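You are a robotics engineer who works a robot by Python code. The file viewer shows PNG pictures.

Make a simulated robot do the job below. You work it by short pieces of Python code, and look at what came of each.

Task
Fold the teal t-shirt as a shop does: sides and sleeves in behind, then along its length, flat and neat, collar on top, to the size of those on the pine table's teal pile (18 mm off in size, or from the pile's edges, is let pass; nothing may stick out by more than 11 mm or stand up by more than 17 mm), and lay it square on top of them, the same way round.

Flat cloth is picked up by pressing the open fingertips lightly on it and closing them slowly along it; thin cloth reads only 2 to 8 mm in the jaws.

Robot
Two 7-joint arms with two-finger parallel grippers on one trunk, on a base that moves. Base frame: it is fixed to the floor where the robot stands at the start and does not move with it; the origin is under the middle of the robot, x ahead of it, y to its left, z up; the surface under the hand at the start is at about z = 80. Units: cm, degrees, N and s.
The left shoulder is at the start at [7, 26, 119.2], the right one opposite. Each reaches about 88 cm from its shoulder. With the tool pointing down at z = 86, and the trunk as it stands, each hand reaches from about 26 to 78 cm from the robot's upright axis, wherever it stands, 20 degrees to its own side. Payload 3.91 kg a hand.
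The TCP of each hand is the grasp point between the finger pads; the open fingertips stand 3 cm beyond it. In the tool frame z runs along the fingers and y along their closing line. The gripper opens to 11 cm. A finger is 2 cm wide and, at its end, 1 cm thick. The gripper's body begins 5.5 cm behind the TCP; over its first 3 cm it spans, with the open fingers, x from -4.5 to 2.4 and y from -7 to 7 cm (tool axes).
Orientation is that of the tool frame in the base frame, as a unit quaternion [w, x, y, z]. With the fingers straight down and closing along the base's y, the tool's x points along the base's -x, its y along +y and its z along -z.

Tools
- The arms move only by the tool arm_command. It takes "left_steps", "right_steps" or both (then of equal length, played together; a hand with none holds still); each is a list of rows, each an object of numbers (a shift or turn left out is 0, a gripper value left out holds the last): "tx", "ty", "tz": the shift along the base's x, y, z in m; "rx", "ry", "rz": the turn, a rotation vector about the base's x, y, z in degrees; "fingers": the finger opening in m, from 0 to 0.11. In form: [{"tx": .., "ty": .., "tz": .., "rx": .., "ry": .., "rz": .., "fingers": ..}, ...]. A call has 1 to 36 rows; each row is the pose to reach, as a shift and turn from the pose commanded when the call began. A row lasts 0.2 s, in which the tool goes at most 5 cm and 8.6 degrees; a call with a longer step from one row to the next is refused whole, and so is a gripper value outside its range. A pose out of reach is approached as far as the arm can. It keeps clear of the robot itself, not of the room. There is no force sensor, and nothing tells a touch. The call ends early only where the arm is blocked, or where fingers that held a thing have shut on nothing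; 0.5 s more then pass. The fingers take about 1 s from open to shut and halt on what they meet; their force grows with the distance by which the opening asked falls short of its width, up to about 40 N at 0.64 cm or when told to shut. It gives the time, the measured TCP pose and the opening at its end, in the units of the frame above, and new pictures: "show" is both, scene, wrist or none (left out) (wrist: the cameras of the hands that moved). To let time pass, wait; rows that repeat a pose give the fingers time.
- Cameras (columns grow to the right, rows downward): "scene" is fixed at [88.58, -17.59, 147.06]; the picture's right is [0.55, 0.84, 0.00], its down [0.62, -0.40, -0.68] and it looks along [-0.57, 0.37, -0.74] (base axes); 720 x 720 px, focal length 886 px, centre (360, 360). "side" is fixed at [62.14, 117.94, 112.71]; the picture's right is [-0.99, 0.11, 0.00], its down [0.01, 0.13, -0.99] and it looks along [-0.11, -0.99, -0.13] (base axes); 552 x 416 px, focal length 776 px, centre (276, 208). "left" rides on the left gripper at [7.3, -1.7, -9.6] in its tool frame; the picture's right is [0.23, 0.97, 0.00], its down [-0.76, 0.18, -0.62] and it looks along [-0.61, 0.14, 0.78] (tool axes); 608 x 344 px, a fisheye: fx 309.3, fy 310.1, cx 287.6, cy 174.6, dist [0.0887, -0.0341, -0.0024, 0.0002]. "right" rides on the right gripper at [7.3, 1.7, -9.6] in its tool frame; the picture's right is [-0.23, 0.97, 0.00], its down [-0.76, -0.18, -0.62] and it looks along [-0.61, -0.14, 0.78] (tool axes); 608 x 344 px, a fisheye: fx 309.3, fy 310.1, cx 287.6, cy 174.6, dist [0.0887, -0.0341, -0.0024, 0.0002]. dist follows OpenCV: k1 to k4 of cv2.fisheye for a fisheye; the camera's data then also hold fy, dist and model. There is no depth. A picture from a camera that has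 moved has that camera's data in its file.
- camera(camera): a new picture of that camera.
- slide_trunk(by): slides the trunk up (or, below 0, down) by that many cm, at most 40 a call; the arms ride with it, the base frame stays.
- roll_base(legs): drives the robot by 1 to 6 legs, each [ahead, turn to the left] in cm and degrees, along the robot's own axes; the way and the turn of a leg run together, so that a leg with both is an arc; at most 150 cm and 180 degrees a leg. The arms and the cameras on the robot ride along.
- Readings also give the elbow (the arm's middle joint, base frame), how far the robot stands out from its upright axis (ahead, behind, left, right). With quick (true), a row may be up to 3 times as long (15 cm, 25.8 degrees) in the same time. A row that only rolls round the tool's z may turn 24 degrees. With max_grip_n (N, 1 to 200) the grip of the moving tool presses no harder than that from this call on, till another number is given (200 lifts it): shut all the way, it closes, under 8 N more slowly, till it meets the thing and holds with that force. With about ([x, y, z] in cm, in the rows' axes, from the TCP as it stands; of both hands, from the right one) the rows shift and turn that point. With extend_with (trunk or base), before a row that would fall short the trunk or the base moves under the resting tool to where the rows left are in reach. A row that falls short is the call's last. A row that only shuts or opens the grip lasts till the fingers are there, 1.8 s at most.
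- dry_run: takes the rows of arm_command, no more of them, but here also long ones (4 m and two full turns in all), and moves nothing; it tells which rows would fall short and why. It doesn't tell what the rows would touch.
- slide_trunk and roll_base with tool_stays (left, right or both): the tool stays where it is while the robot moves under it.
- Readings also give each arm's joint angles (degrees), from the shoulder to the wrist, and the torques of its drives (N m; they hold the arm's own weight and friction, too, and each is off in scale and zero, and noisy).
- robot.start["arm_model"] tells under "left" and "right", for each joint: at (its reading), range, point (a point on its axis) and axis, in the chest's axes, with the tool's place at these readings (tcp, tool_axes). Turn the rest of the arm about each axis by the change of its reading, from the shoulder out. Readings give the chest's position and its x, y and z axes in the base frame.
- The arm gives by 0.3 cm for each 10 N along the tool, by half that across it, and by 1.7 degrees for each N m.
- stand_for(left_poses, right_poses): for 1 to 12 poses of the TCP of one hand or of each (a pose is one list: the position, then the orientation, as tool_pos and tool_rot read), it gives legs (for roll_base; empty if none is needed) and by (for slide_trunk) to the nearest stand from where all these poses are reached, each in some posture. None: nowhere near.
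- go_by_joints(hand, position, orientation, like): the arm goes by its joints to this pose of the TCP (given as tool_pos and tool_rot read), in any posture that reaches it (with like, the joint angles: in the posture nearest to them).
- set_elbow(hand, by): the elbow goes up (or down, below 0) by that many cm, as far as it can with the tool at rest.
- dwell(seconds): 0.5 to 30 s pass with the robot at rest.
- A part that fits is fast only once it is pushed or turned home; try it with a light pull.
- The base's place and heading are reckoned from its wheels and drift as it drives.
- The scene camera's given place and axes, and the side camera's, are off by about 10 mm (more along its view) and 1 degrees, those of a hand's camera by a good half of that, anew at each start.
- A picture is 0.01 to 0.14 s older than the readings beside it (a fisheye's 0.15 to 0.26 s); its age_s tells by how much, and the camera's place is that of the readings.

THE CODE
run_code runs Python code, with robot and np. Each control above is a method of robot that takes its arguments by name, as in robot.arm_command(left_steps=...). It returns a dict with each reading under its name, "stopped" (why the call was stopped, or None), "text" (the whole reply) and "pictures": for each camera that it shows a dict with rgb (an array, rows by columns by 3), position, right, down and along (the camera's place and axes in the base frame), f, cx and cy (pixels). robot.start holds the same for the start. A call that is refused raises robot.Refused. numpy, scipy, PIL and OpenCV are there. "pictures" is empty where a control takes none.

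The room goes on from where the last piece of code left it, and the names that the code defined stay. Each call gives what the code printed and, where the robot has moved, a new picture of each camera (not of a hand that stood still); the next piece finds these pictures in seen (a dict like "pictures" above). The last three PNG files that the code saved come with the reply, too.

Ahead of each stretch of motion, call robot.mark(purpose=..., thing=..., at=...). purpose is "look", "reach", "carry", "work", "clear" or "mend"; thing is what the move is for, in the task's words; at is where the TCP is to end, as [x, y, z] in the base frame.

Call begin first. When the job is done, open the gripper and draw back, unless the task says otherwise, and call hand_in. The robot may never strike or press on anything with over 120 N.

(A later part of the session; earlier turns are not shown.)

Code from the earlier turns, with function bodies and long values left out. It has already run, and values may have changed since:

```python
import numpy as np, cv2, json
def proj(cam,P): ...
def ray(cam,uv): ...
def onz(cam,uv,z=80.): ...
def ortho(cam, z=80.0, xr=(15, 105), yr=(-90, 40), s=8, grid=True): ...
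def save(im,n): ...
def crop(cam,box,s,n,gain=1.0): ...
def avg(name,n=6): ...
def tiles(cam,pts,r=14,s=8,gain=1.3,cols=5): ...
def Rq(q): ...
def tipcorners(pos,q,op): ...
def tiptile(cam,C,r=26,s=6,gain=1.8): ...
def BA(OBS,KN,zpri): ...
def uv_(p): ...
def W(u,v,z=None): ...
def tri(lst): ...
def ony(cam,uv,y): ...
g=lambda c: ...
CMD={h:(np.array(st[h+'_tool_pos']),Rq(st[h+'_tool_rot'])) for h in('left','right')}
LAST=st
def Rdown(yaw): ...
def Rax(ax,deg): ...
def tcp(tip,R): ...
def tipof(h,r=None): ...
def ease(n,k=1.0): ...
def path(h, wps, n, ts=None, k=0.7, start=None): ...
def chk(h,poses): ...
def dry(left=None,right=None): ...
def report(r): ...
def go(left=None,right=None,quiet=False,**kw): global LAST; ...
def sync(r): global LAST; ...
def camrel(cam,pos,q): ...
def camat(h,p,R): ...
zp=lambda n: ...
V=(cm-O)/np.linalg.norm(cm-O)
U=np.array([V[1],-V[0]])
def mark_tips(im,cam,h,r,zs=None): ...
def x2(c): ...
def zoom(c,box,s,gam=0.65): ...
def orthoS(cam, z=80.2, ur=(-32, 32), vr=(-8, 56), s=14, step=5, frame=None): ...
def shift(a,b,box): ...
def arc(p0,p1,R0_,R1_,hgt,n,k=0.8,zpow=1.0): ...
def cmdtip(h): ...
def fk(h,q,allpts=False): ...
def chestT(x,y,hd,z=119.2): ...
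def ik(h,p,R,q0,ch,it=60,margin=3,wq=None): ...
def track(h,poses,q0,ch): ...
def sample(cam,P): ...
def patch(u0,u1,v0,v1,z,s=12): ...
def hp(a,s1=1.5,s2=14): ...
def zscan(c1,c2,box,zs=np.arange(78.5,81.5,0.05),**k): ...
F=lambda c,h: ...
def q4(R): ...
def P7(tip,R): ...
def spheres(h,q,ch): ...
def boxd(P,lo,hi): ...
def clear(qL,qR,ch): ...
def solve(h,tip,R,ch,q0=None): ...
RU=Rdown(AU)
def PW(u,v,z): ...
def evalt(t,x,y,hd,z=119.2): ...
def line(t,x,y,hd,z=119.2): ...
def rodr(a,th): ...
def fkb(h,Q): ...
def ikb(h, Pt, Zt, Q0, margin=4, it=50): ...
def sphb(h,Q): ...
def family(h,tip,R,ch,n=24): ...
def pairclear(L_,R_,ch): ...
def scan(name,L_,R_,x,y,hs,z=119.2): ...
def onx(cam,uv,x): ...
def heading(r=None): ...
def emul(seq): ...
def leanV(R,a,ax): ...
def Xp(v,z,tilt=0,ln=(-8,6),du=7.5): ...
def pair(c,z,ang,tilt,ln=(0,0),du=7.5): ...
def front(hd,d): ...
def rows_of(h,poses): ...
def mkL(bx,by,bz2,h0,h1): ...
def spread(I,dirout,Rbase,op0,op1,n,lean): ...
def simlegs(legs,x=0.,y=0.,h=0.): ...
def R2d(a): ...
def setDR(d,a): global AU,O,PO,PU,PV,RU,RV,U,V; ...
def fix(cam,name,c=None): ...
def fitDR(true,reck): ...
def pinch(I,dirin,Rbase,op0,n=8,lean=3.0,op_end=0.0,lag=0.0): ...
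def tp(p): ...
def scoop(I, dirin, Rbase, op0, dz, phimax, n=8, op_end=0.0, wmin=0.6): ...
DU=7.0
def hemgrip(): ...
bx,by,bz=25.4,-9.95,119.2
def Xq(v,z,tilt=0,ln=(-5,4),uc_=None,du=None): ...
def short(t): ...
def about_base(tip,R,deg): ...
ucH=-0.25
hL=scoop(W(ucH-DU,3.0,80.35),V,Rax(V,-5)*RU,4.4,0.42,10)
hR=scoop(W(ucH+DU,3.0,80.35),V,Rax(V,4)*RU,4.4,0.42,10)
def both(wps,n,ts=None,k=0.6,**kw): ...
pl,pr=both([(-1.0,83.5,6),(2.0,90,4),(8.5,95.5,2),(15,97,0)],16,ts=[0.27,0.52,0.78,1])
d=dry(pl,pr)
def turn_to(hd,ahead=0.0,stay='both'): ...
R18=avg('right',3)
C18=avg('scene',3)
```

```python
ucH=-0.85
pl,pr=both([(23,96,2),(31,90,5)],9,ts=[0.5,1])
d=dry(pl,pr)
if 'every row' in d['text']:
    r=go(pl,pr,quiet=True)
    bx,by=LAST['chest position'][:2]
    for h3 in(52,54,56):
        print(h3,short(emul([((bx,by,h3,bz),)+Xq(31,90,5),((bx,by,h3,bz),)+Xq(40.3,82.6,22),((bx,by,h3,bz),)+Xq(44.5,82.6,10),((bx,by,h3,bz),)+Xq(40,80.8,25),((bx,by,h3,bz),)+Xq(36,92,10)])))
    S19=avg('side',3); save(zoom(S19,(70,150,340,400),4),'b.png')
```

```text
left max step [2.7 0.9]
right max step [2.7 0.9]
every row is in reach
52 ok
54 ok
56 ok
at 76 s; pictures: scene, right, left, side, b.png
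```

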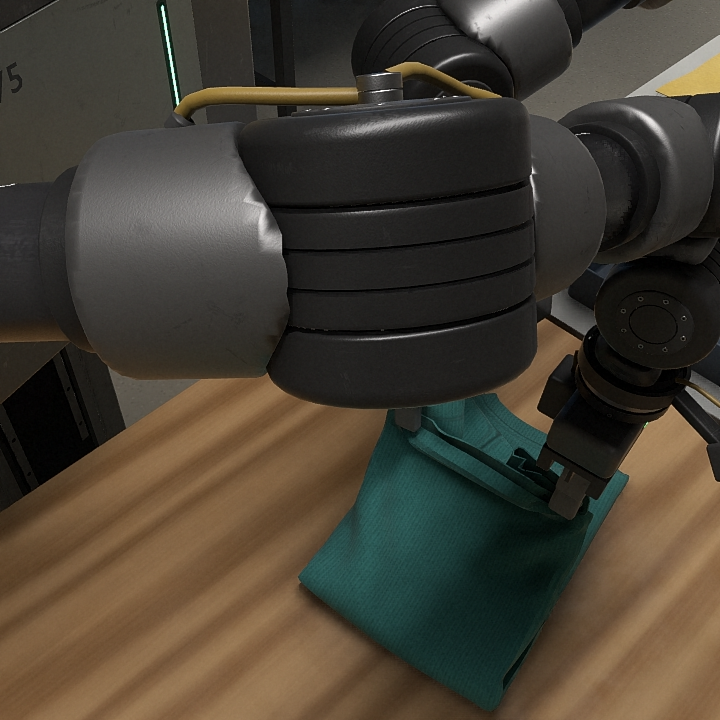

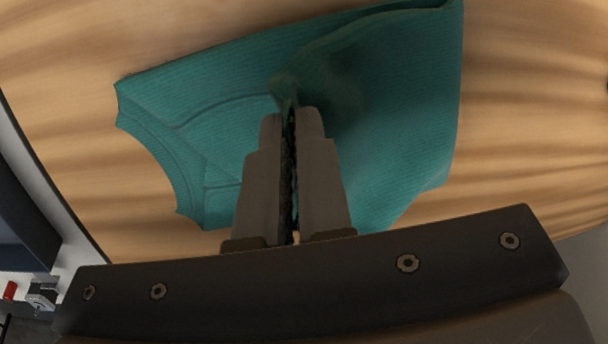

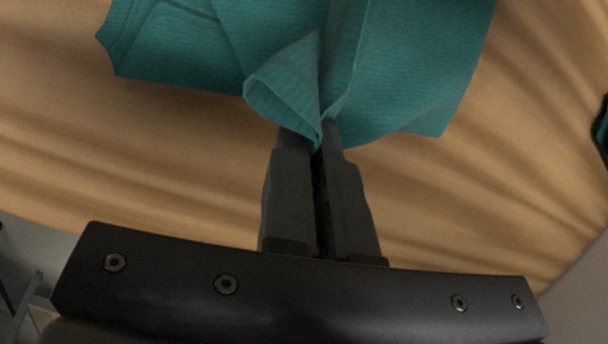

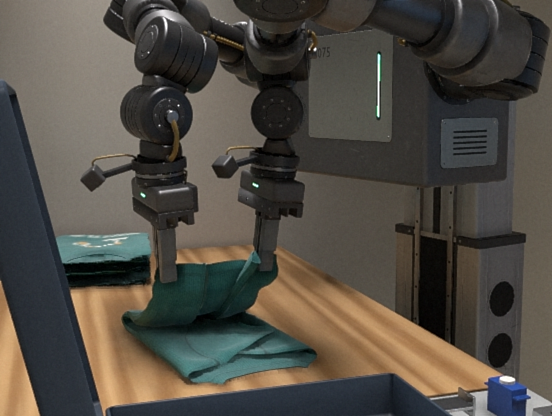

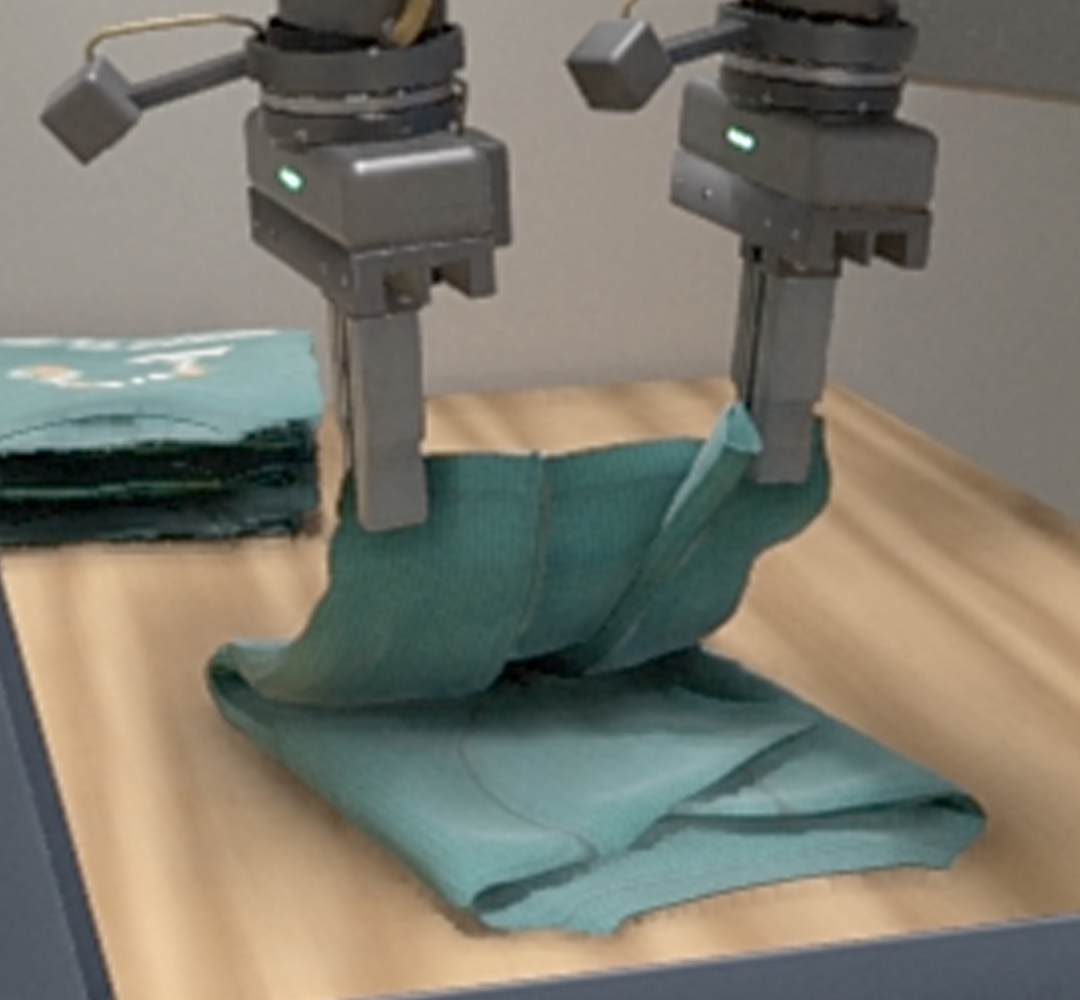

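```python
r=turn_to(52)
S20=avg('side',3); L20=avg('left',3); R20=avg('right',3); C20=avg('scene',3)
save(np.vstack([orthoS(fix(R20,'right'),80.4,ur=(-14,12),vr=(12,50),s=20),orthoS(fix(C20,'scene'),80.6,ur=(-14,12),vr=(12,50),s=20)]),'a.png')
save(orthoS(fix(L20,'left'),80.6,ur=(-14,4),vr=(12,50),s=20),'b.png')
for h in('left','right'): print(h,uv_(tipof(h)).round(2))
```

```text
left tip [52.36 12.09 89.96] err [0. 0. 0.] [0. 0. 0.] open 0.39 
   q [103.5, -11.4, -102.9, 115.1, -66.1, 0.1, 5.7] tq [18.12, 3.02, 7.04, -1.14, 0.26, -0.01, 0.23] elbow [39.2, 33.3, 127.0]
right tip [65.32 17.33 89.98] err [0. 0. 0.] [0. 0. 0.] open 0.42 
   q [105.3, 18.4, -113.1, 109.6, -70.4, 13.5, 29.8] tq [19.6, 0.07, 6.25, -1.71, -0.13, 0.15, 0.06] elbow [79.5, 2.3, 127.7]
t 80.5 stopped None chest [25.42, -9.91, 119.16] base [25.62, -10.01, 52.2]
{'left': [-0.06, 0.04, -0.04], 'right': [-0.14, 0.16, -0.02]}
left [-7.9  31.07]
right [ 6.08 31.21]
at 80 s; pictures: scene, side, a.png, b.png
```

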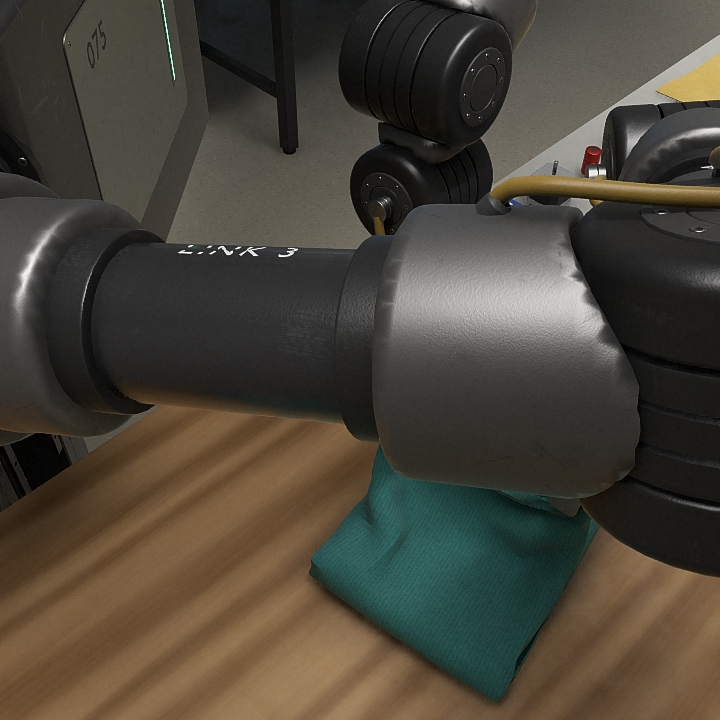

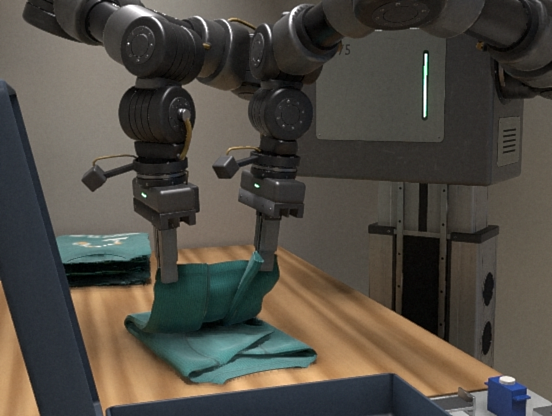

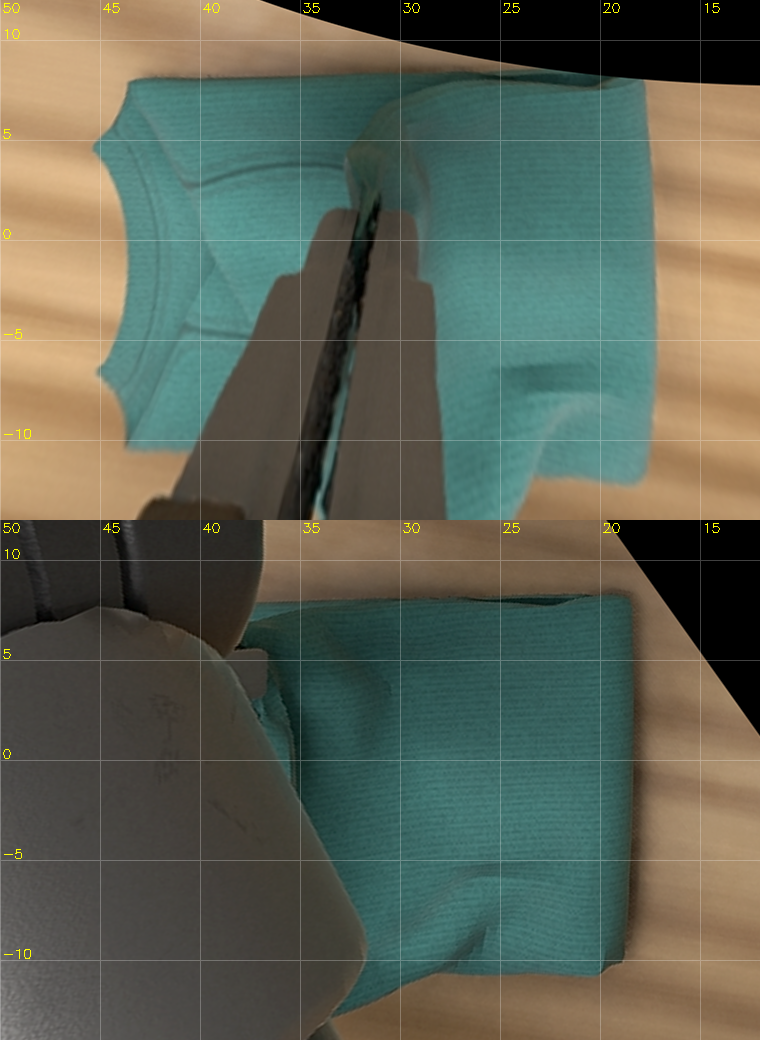

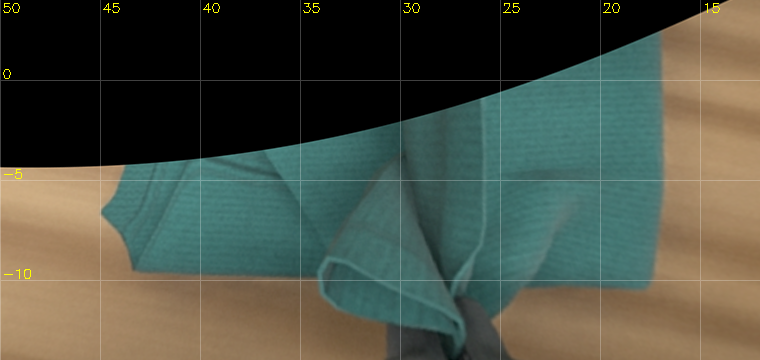

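```python
ucH=-0.8
A=Xq(35.8,86.2,12,uc_=-0.35); B=Xq(40.4,82.5,21)
pl=path('left',[(A[0][0],A[0][1],None),(B[0][0],B[0][1],None)],10,ts=[0.5,1]); pr=path('right',[(A[1][0],A[1][1],None),(B[1][0],B[1][1],None)],10,ts=[0.5,1])
d=dry(pl,pr)
if 'every row' in d['text']:
    r=go(pl,pr)
    S21=avg('side',3); L21=avg('left',3); R21=avg('right',3); C21=avg('scene',3)
    save(np.vstack([orthoS(fix(R21,'right'),81,ur=(-14,12),vr=(12,50),s=20),orthoS(fix(C21,'scene'),81.2,ur=(-14,12),vr=(12,50),s=20)]),'a.png')
    save(zoom(S21,(100,280,340,400),5),'b.png')
    for h in('left','right'): print(h,uv_(tipof(h)).round(2))
```

```text
left max step [1.8 2.5]
right max step [1.7 2.5]
every row is in reach
left tip [49.04 20.85 82.49] err [-0.02  0.03 -0.01] [ 0.1 -0.2  0.2] open 0.39 
   q [88.9, 14.6, -109.0, 115.3, -51.4, -6.0, -23.1] tq [20.66, 1.19, 7.62, 1.39, 0.62, 0.12, 0.29] elbow [26.7, 45.2, 117.3]
right tip [62.04 25.9  82.57] err [-0.02 -0.03  0.07] [ 0.   0.1 -0.3] open 0.43 
   q [96.8, -12.4, -129.9, 65.6, -74.3, 33.0, 15.0] tq [21.29, 1.37, 3.91, -3.18, -0.56, 0.06, 0.15] elbow [64.3, 14.9, 121.4]
t 83.0 stopped None chest [25.4, -9.89, 119.05] base [25.62, -10.02, 52.2]
left [-7.79 40.44]
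right [ 6.16 40.38]
at 83 s; pictures: scene, right, left, side, a.png, b.png
```

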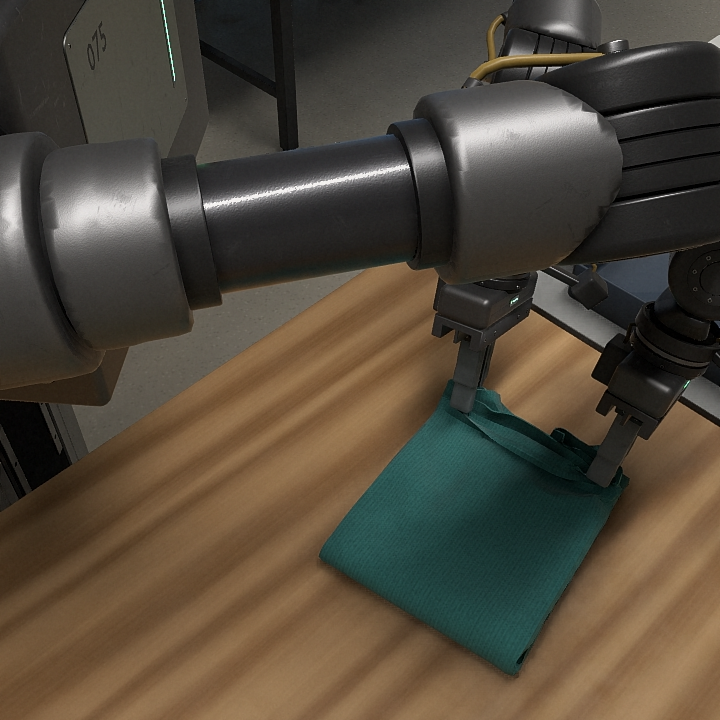

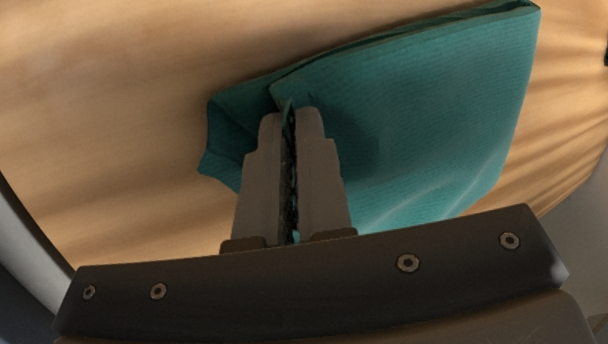

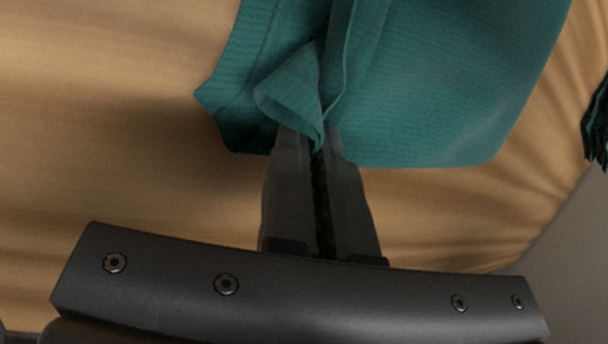

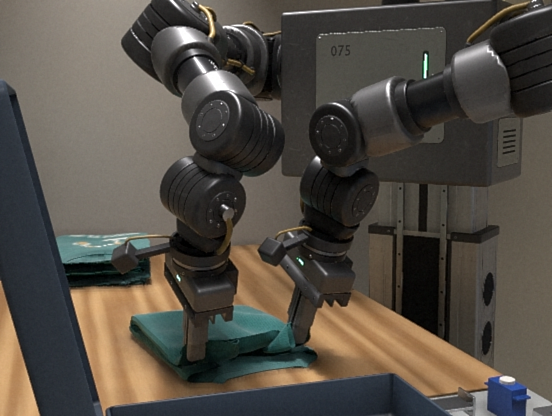

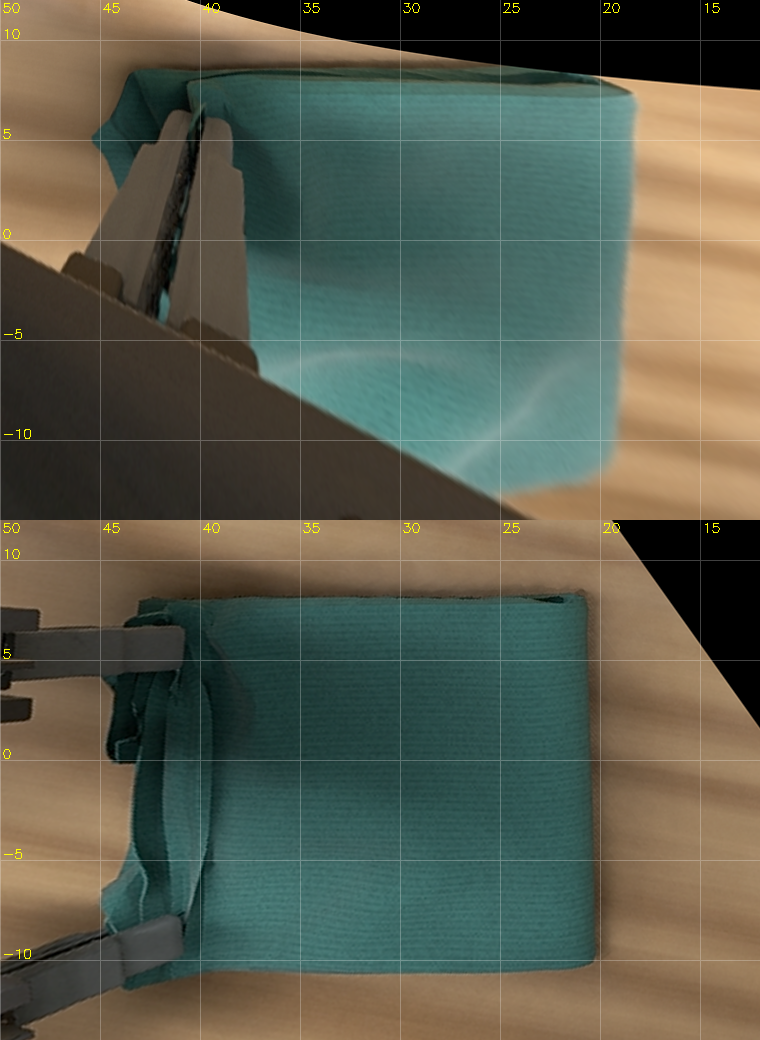

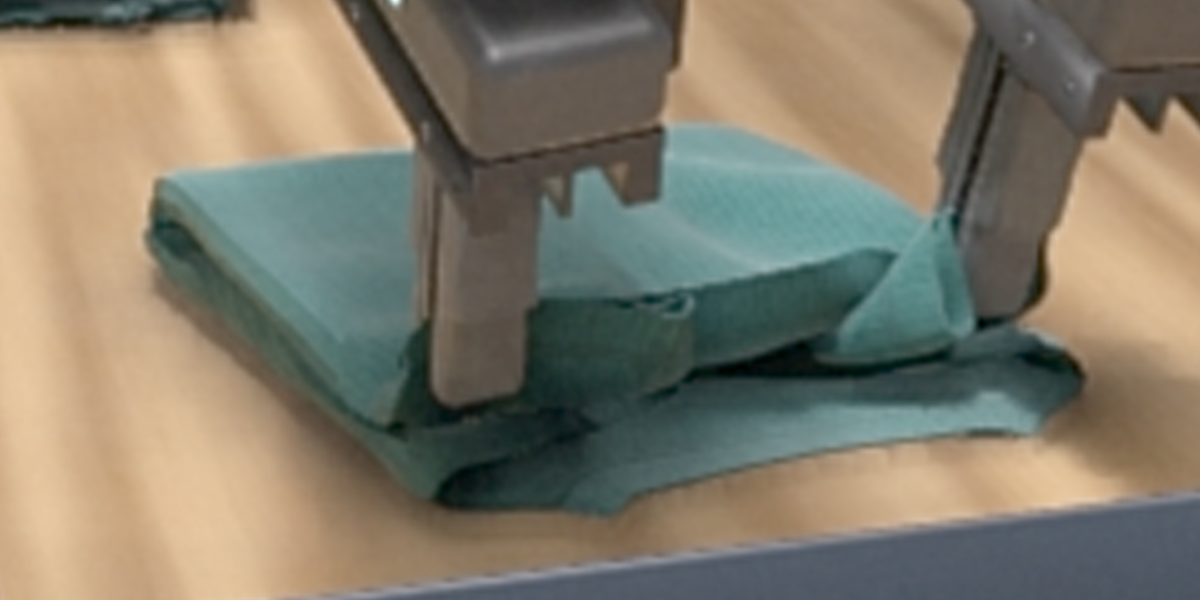

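```python
C21=avg('scene',6); S21=avg('side',6); L21=avg('left',4); R21=avg('right',4)
save(zoom(C21,(430,365,645,520),5.5,0.55),'a.png'); save(zoom(S21,(170,305,330,390),7.5,0.55),'b.png'); save(np.vstack([zoom(L21,(180,0,420,180),4.2,0.6),zoom(R21,(180,50,420,200),4.2,0.6)]),'c.png')
```

```text
at 83 s; pictures: a.png, b.png, c.png
```

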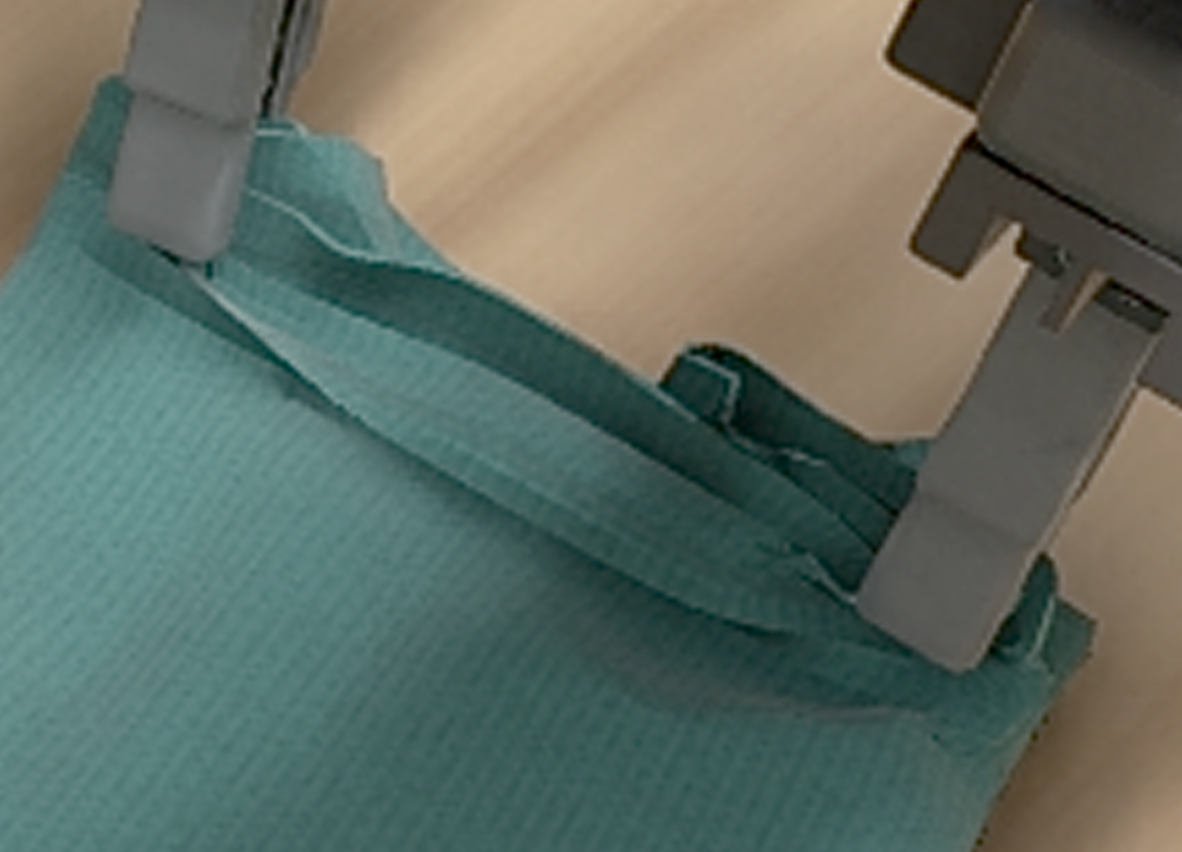

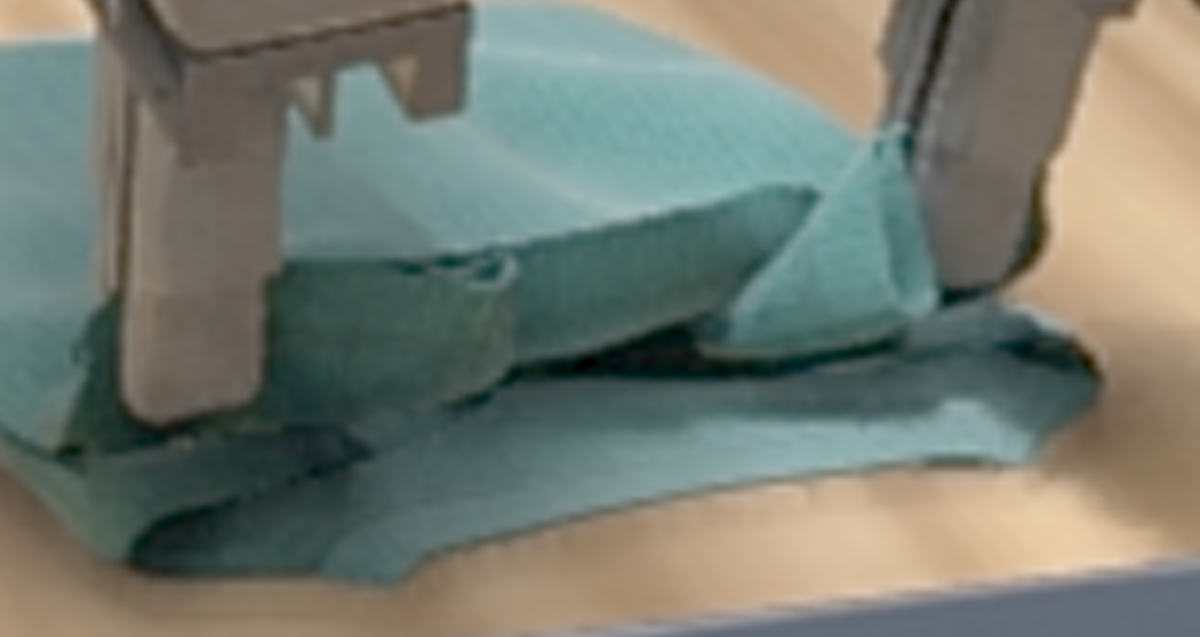

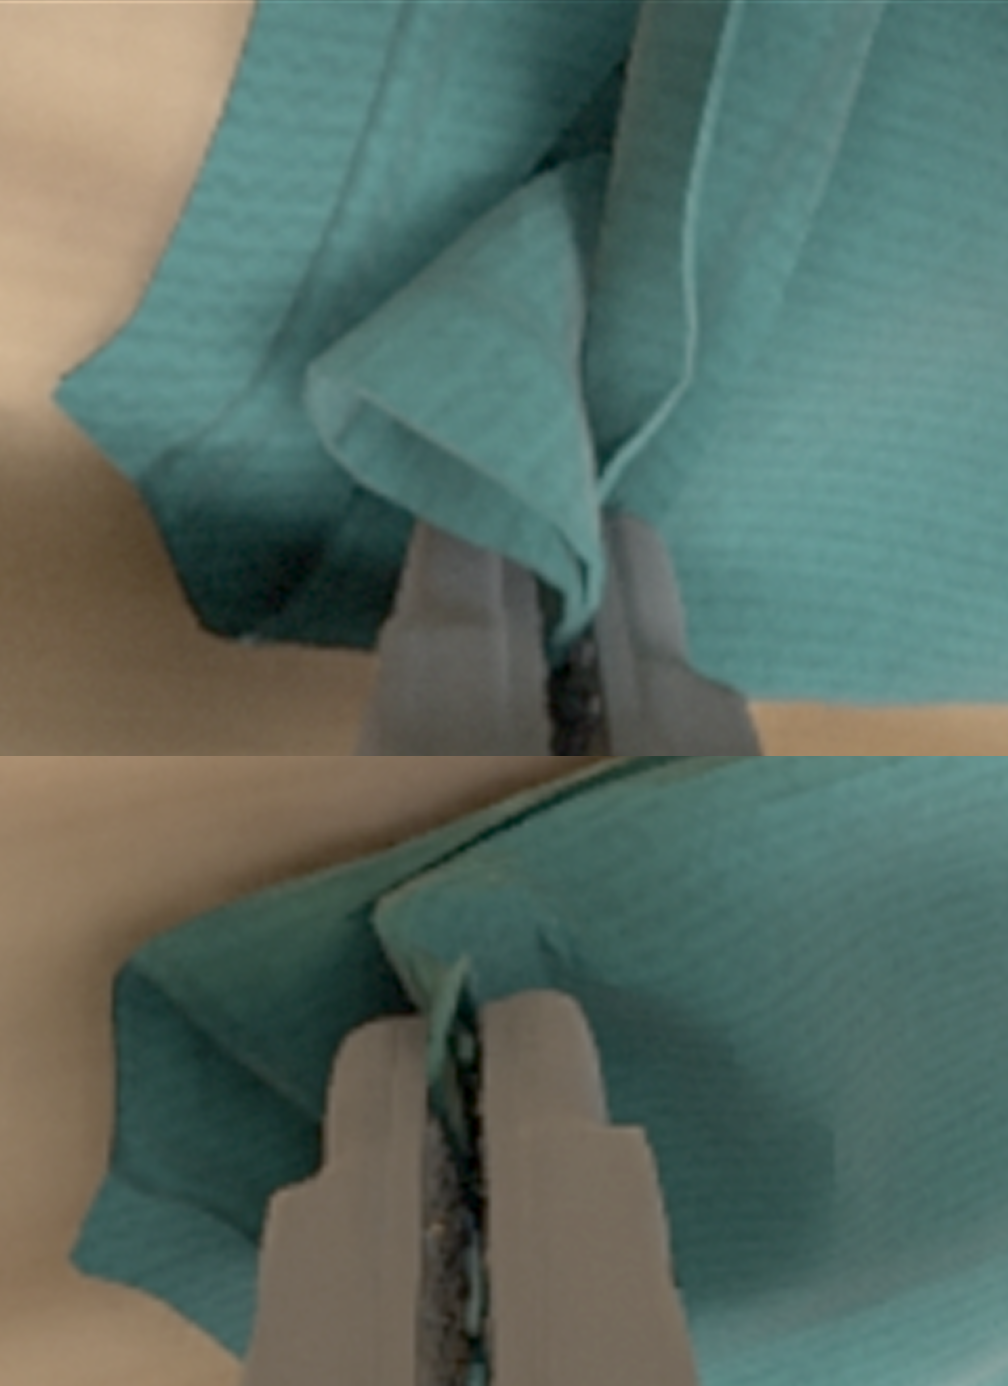

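```python
def padpose(u,vI,zI,w,phi,ln):
    R=Rax(U,-phi)*Rax(V,ln)*RU; d3=Rax(U,-phi).apply(np.r_[-V,0])
    return W(u,vI,zI)-d3*w/2,R,w
uL,uR=-7.8,6.2
pl=path('left',[padpose(uL,40.1,82.8,2.0,14,-5),padpose(uL,39.8,83.4,6.0,8,-5)],8,ts=[0.35,1],k=0.3)
pr=path('right',[padpose(uR,40.1,82.8,2.0,14,4),padpose(uR,39.8,83.4,6.0,8,4)],8,ts=[0.35,1],k=0.3)
print(uv_(tp(pl[-1])),tp(pl[-1]))
d=dry(pl,pr)
def shots():
    global Sx,Lx,Rx,Cx
    Cx=avg('scene',5); Sx=avg('side',5); Lx=avg('left',3); Rx=avg('right',3)
if 'every row' in d['text']:
    robot.mark(purpose='reach',thing='teal t-shirt: regrip hem and shoulders together',at=[float(x) for x in pr[-1][0]])
    r=go(pl,pr); shots()
    save(zoom(Cx,(430,345,660,520),5.2,0.55),'a.png'); save(zoom(Sx,(170,305,330,390),7.5,0.55),'b.png'); save(np.vstack([zoom(Lx,(180,0,420,180),4.2,0.6),zoom(Rx,(180,50,420,200),4.2,0.6)]),'c.png')
```

```text
[-7.8        42.77080421] [48.17423191 23.01648968 82.9824807 ]
left max step [0.3 2.7]
right max step [0.3 2.7]
every row is in reach
left tip [48.2  23.02 82.97] err [ 0.02  0.01 -0.01] [-0.2 -0.1  0.1] open 5.96 
   q [94.0, 8.0, -111.2, 116.1, -60.4, -8.1, -15.0] tq [20.81, 2.23, 7.77, 0.65, 0.3, 0.04, 0.23] elbow [30.4, 42.9, 120.6]
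right tip [61.22 28.08 82.94] err [ 0.01 -0.04 -0.05] [-0.4  0.  -0.1] open 6.03 
   q [97.8, -3.5, -121.6, 76.9, -66.5, 21.5, 21.2] tq [22.12, 2.26, 5.74, -1.93, -0.16, 0.11, 0.03] elbow [69.3, 12.3, 122.5]
t 85.1 stopped None chest [25.44, -9.92, 119.05] base [25.62, -10.01, 52.2]
at 85 s; pictures: scene, right, left, side, a.png, b.png, c.png
```

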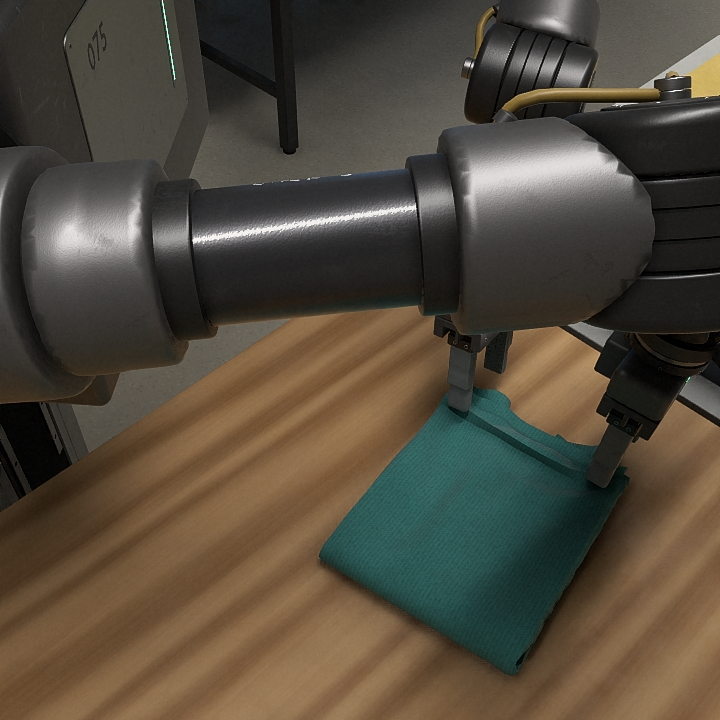

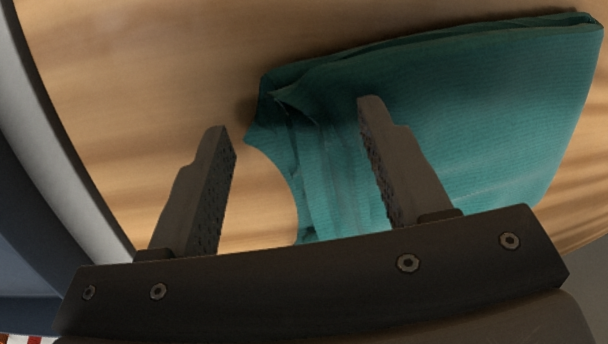

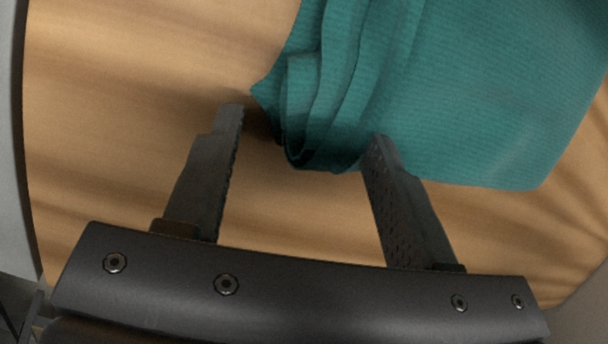

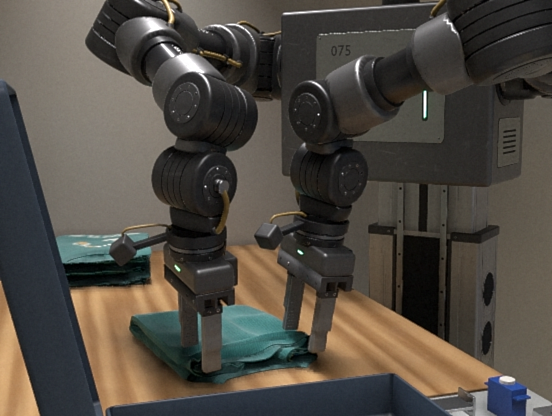

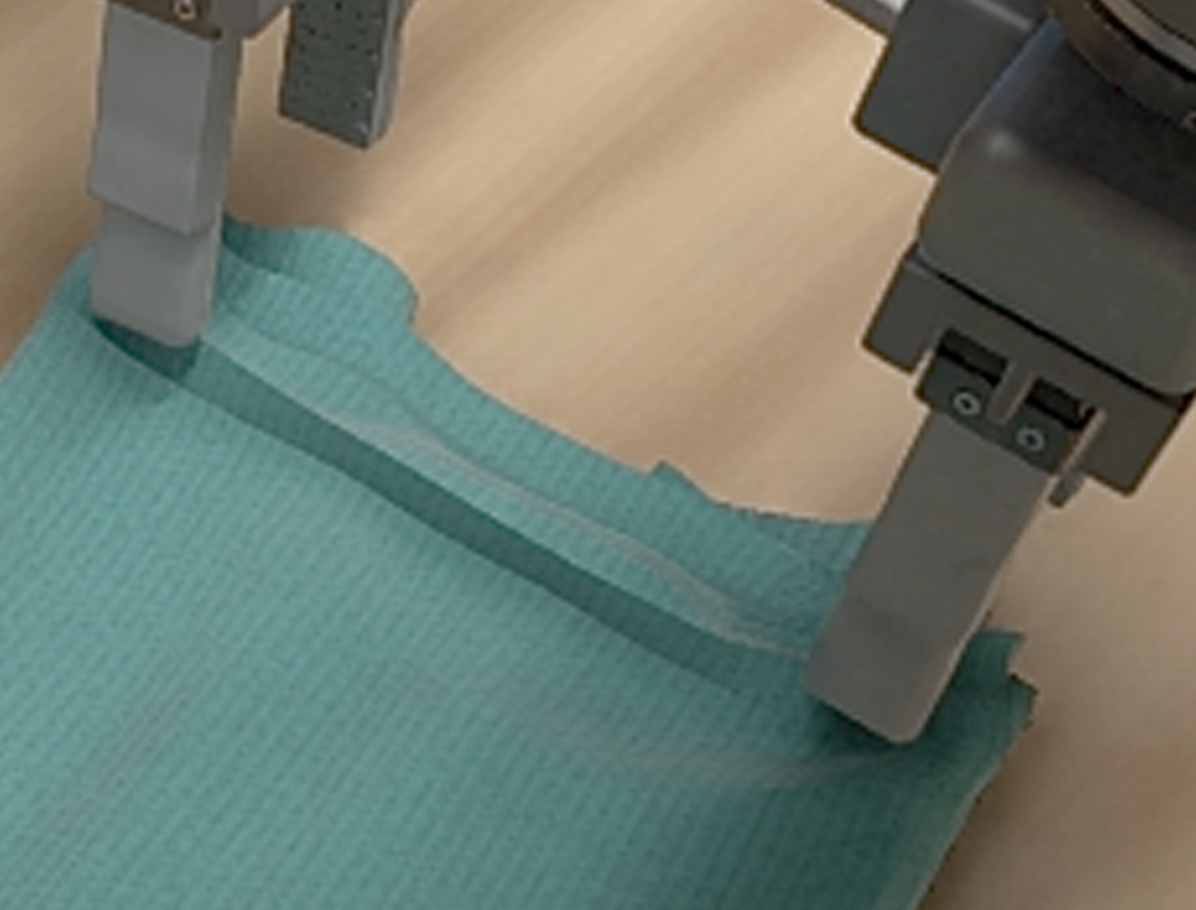

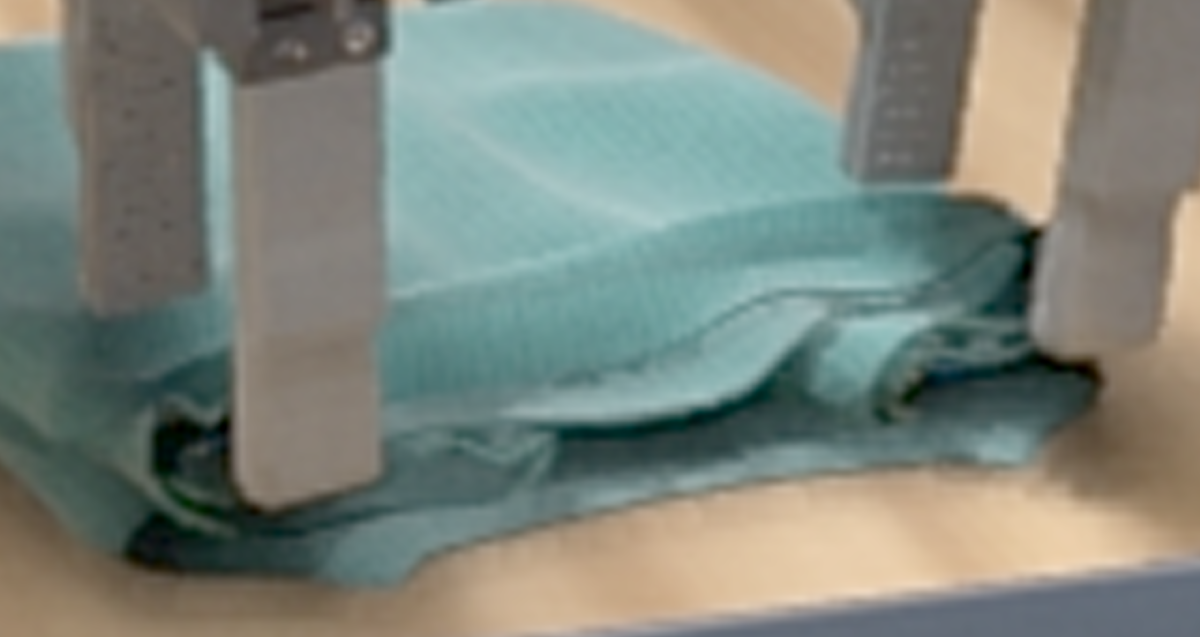

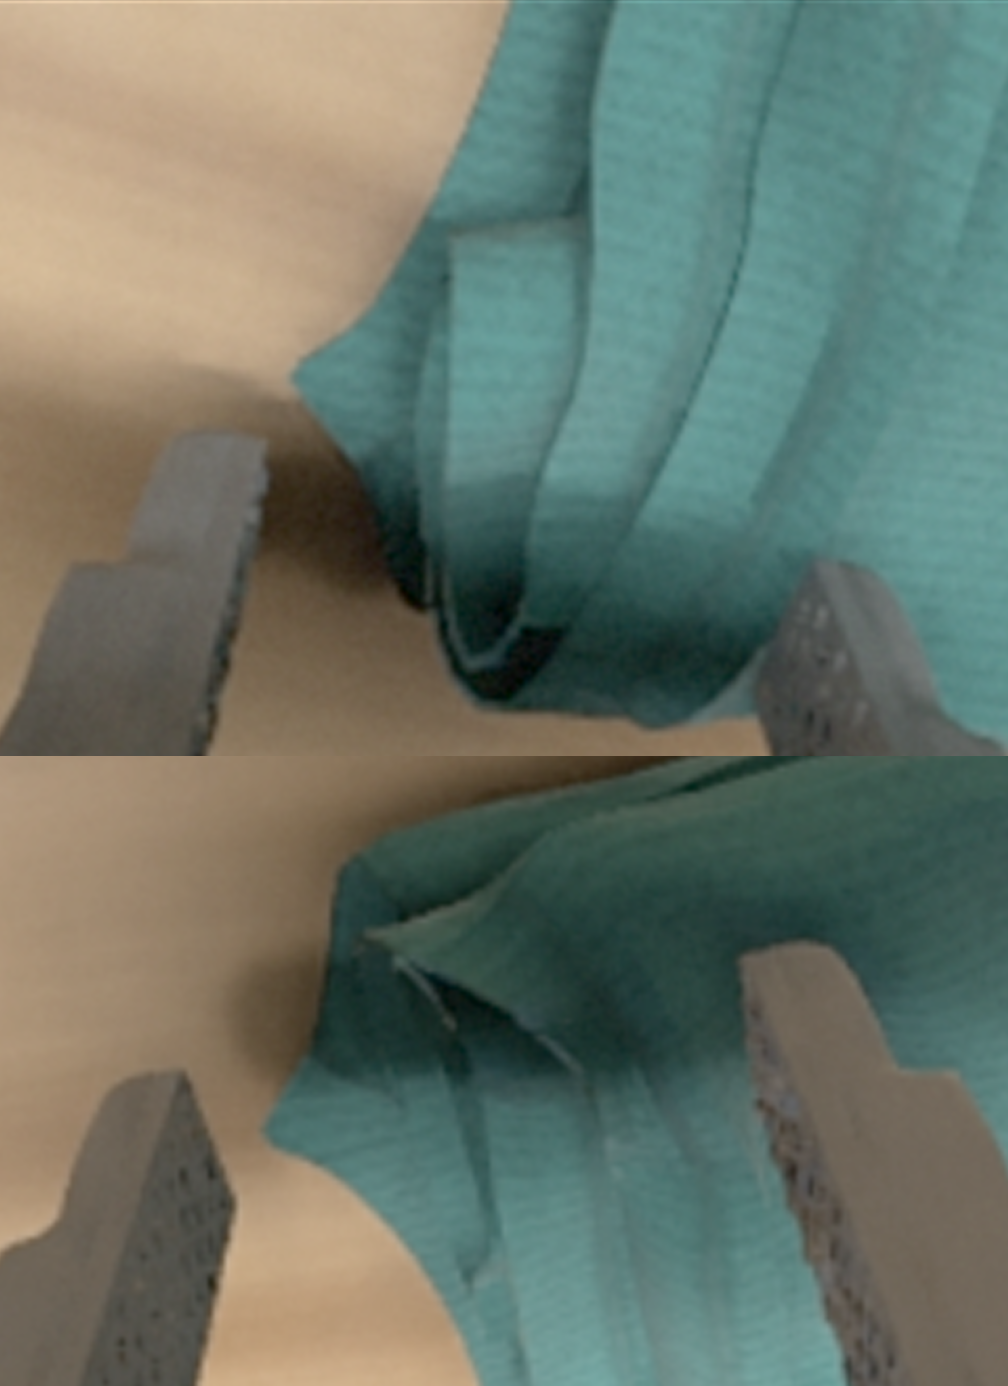

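```python
def scoop2(u,ln,vI,zI,ws,k=0.72,phimax=22):
    out=[]
    for w in ws:
        ww=max(w,0.7); phi=min(np.degrees(np.arcsin(min(k/(ww+0.7),1))),phimax)
        tip,R,_=padpose(u,vI,zI,ww,phi,ln); out.append((tcp(tip,R),R,float(w)))
    return out
ws=np.linspace(6.0,0,12)
sL=scoop2(uL,-5,39.6,80.55,ws); sR=scoop2(uR,4,39.7,80.55,ws)
pl=path('left',[(tp(sL[0]),sL[0][1],None)],5,k=0.9); pr=path('right',[(tp(sR[0]),sR[0][1],None)],5,k=0.9)
d=dry(pl+sL[1:],pr+sR[1:])
if 'every row' in d['text']:
    r=go(pl,pr); shots()
    save(zoom(Sx,(170,305,330,390),7.5,0.55),'b.png'); save(np.vstack([zoom(Lx,(180,0,420,180),4.2,0.6),zoom(Rx,(180,50,420,200),4.2,0.6)]),'c.png')
```

```text
left max step [0.8 4.1]
right max step [0.8 4.1]
every row is in reach
left tip [48.21 22.83 80.5 ] err [-0.04 -0.02  0.27] [ 0.2 -0.2  0.1] open 5.96 
   q [91.7, 5.3, -114.2, 113.7, -59.8, -11.3, -15.3] tq [17.7, 1.42, 5.75, 0.75, 0.2, -0.01, 0.22] elbow [31.8, 42.0, 119.2]
right tip [61.2  28.04 80.51] err [-0.05 -0.01  0.29] [-0.  -0.3 -0.2] open 6.03 
   q [94.8, -2.4, -122.2, 77.2, -63.8, 17.4, 21.4] tq [18.38, 1.94, 4.38, -0.81, -0.16, 0.02, 0.11] elbow [70.0, 12.0, 120.9]
t 86.7 stopped None chest [25.3, -9.98, 119.37] base [25.63, -10.01, 52.2]
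at 87 s; pictures: scene, right, left, side, b.png, c.png
```

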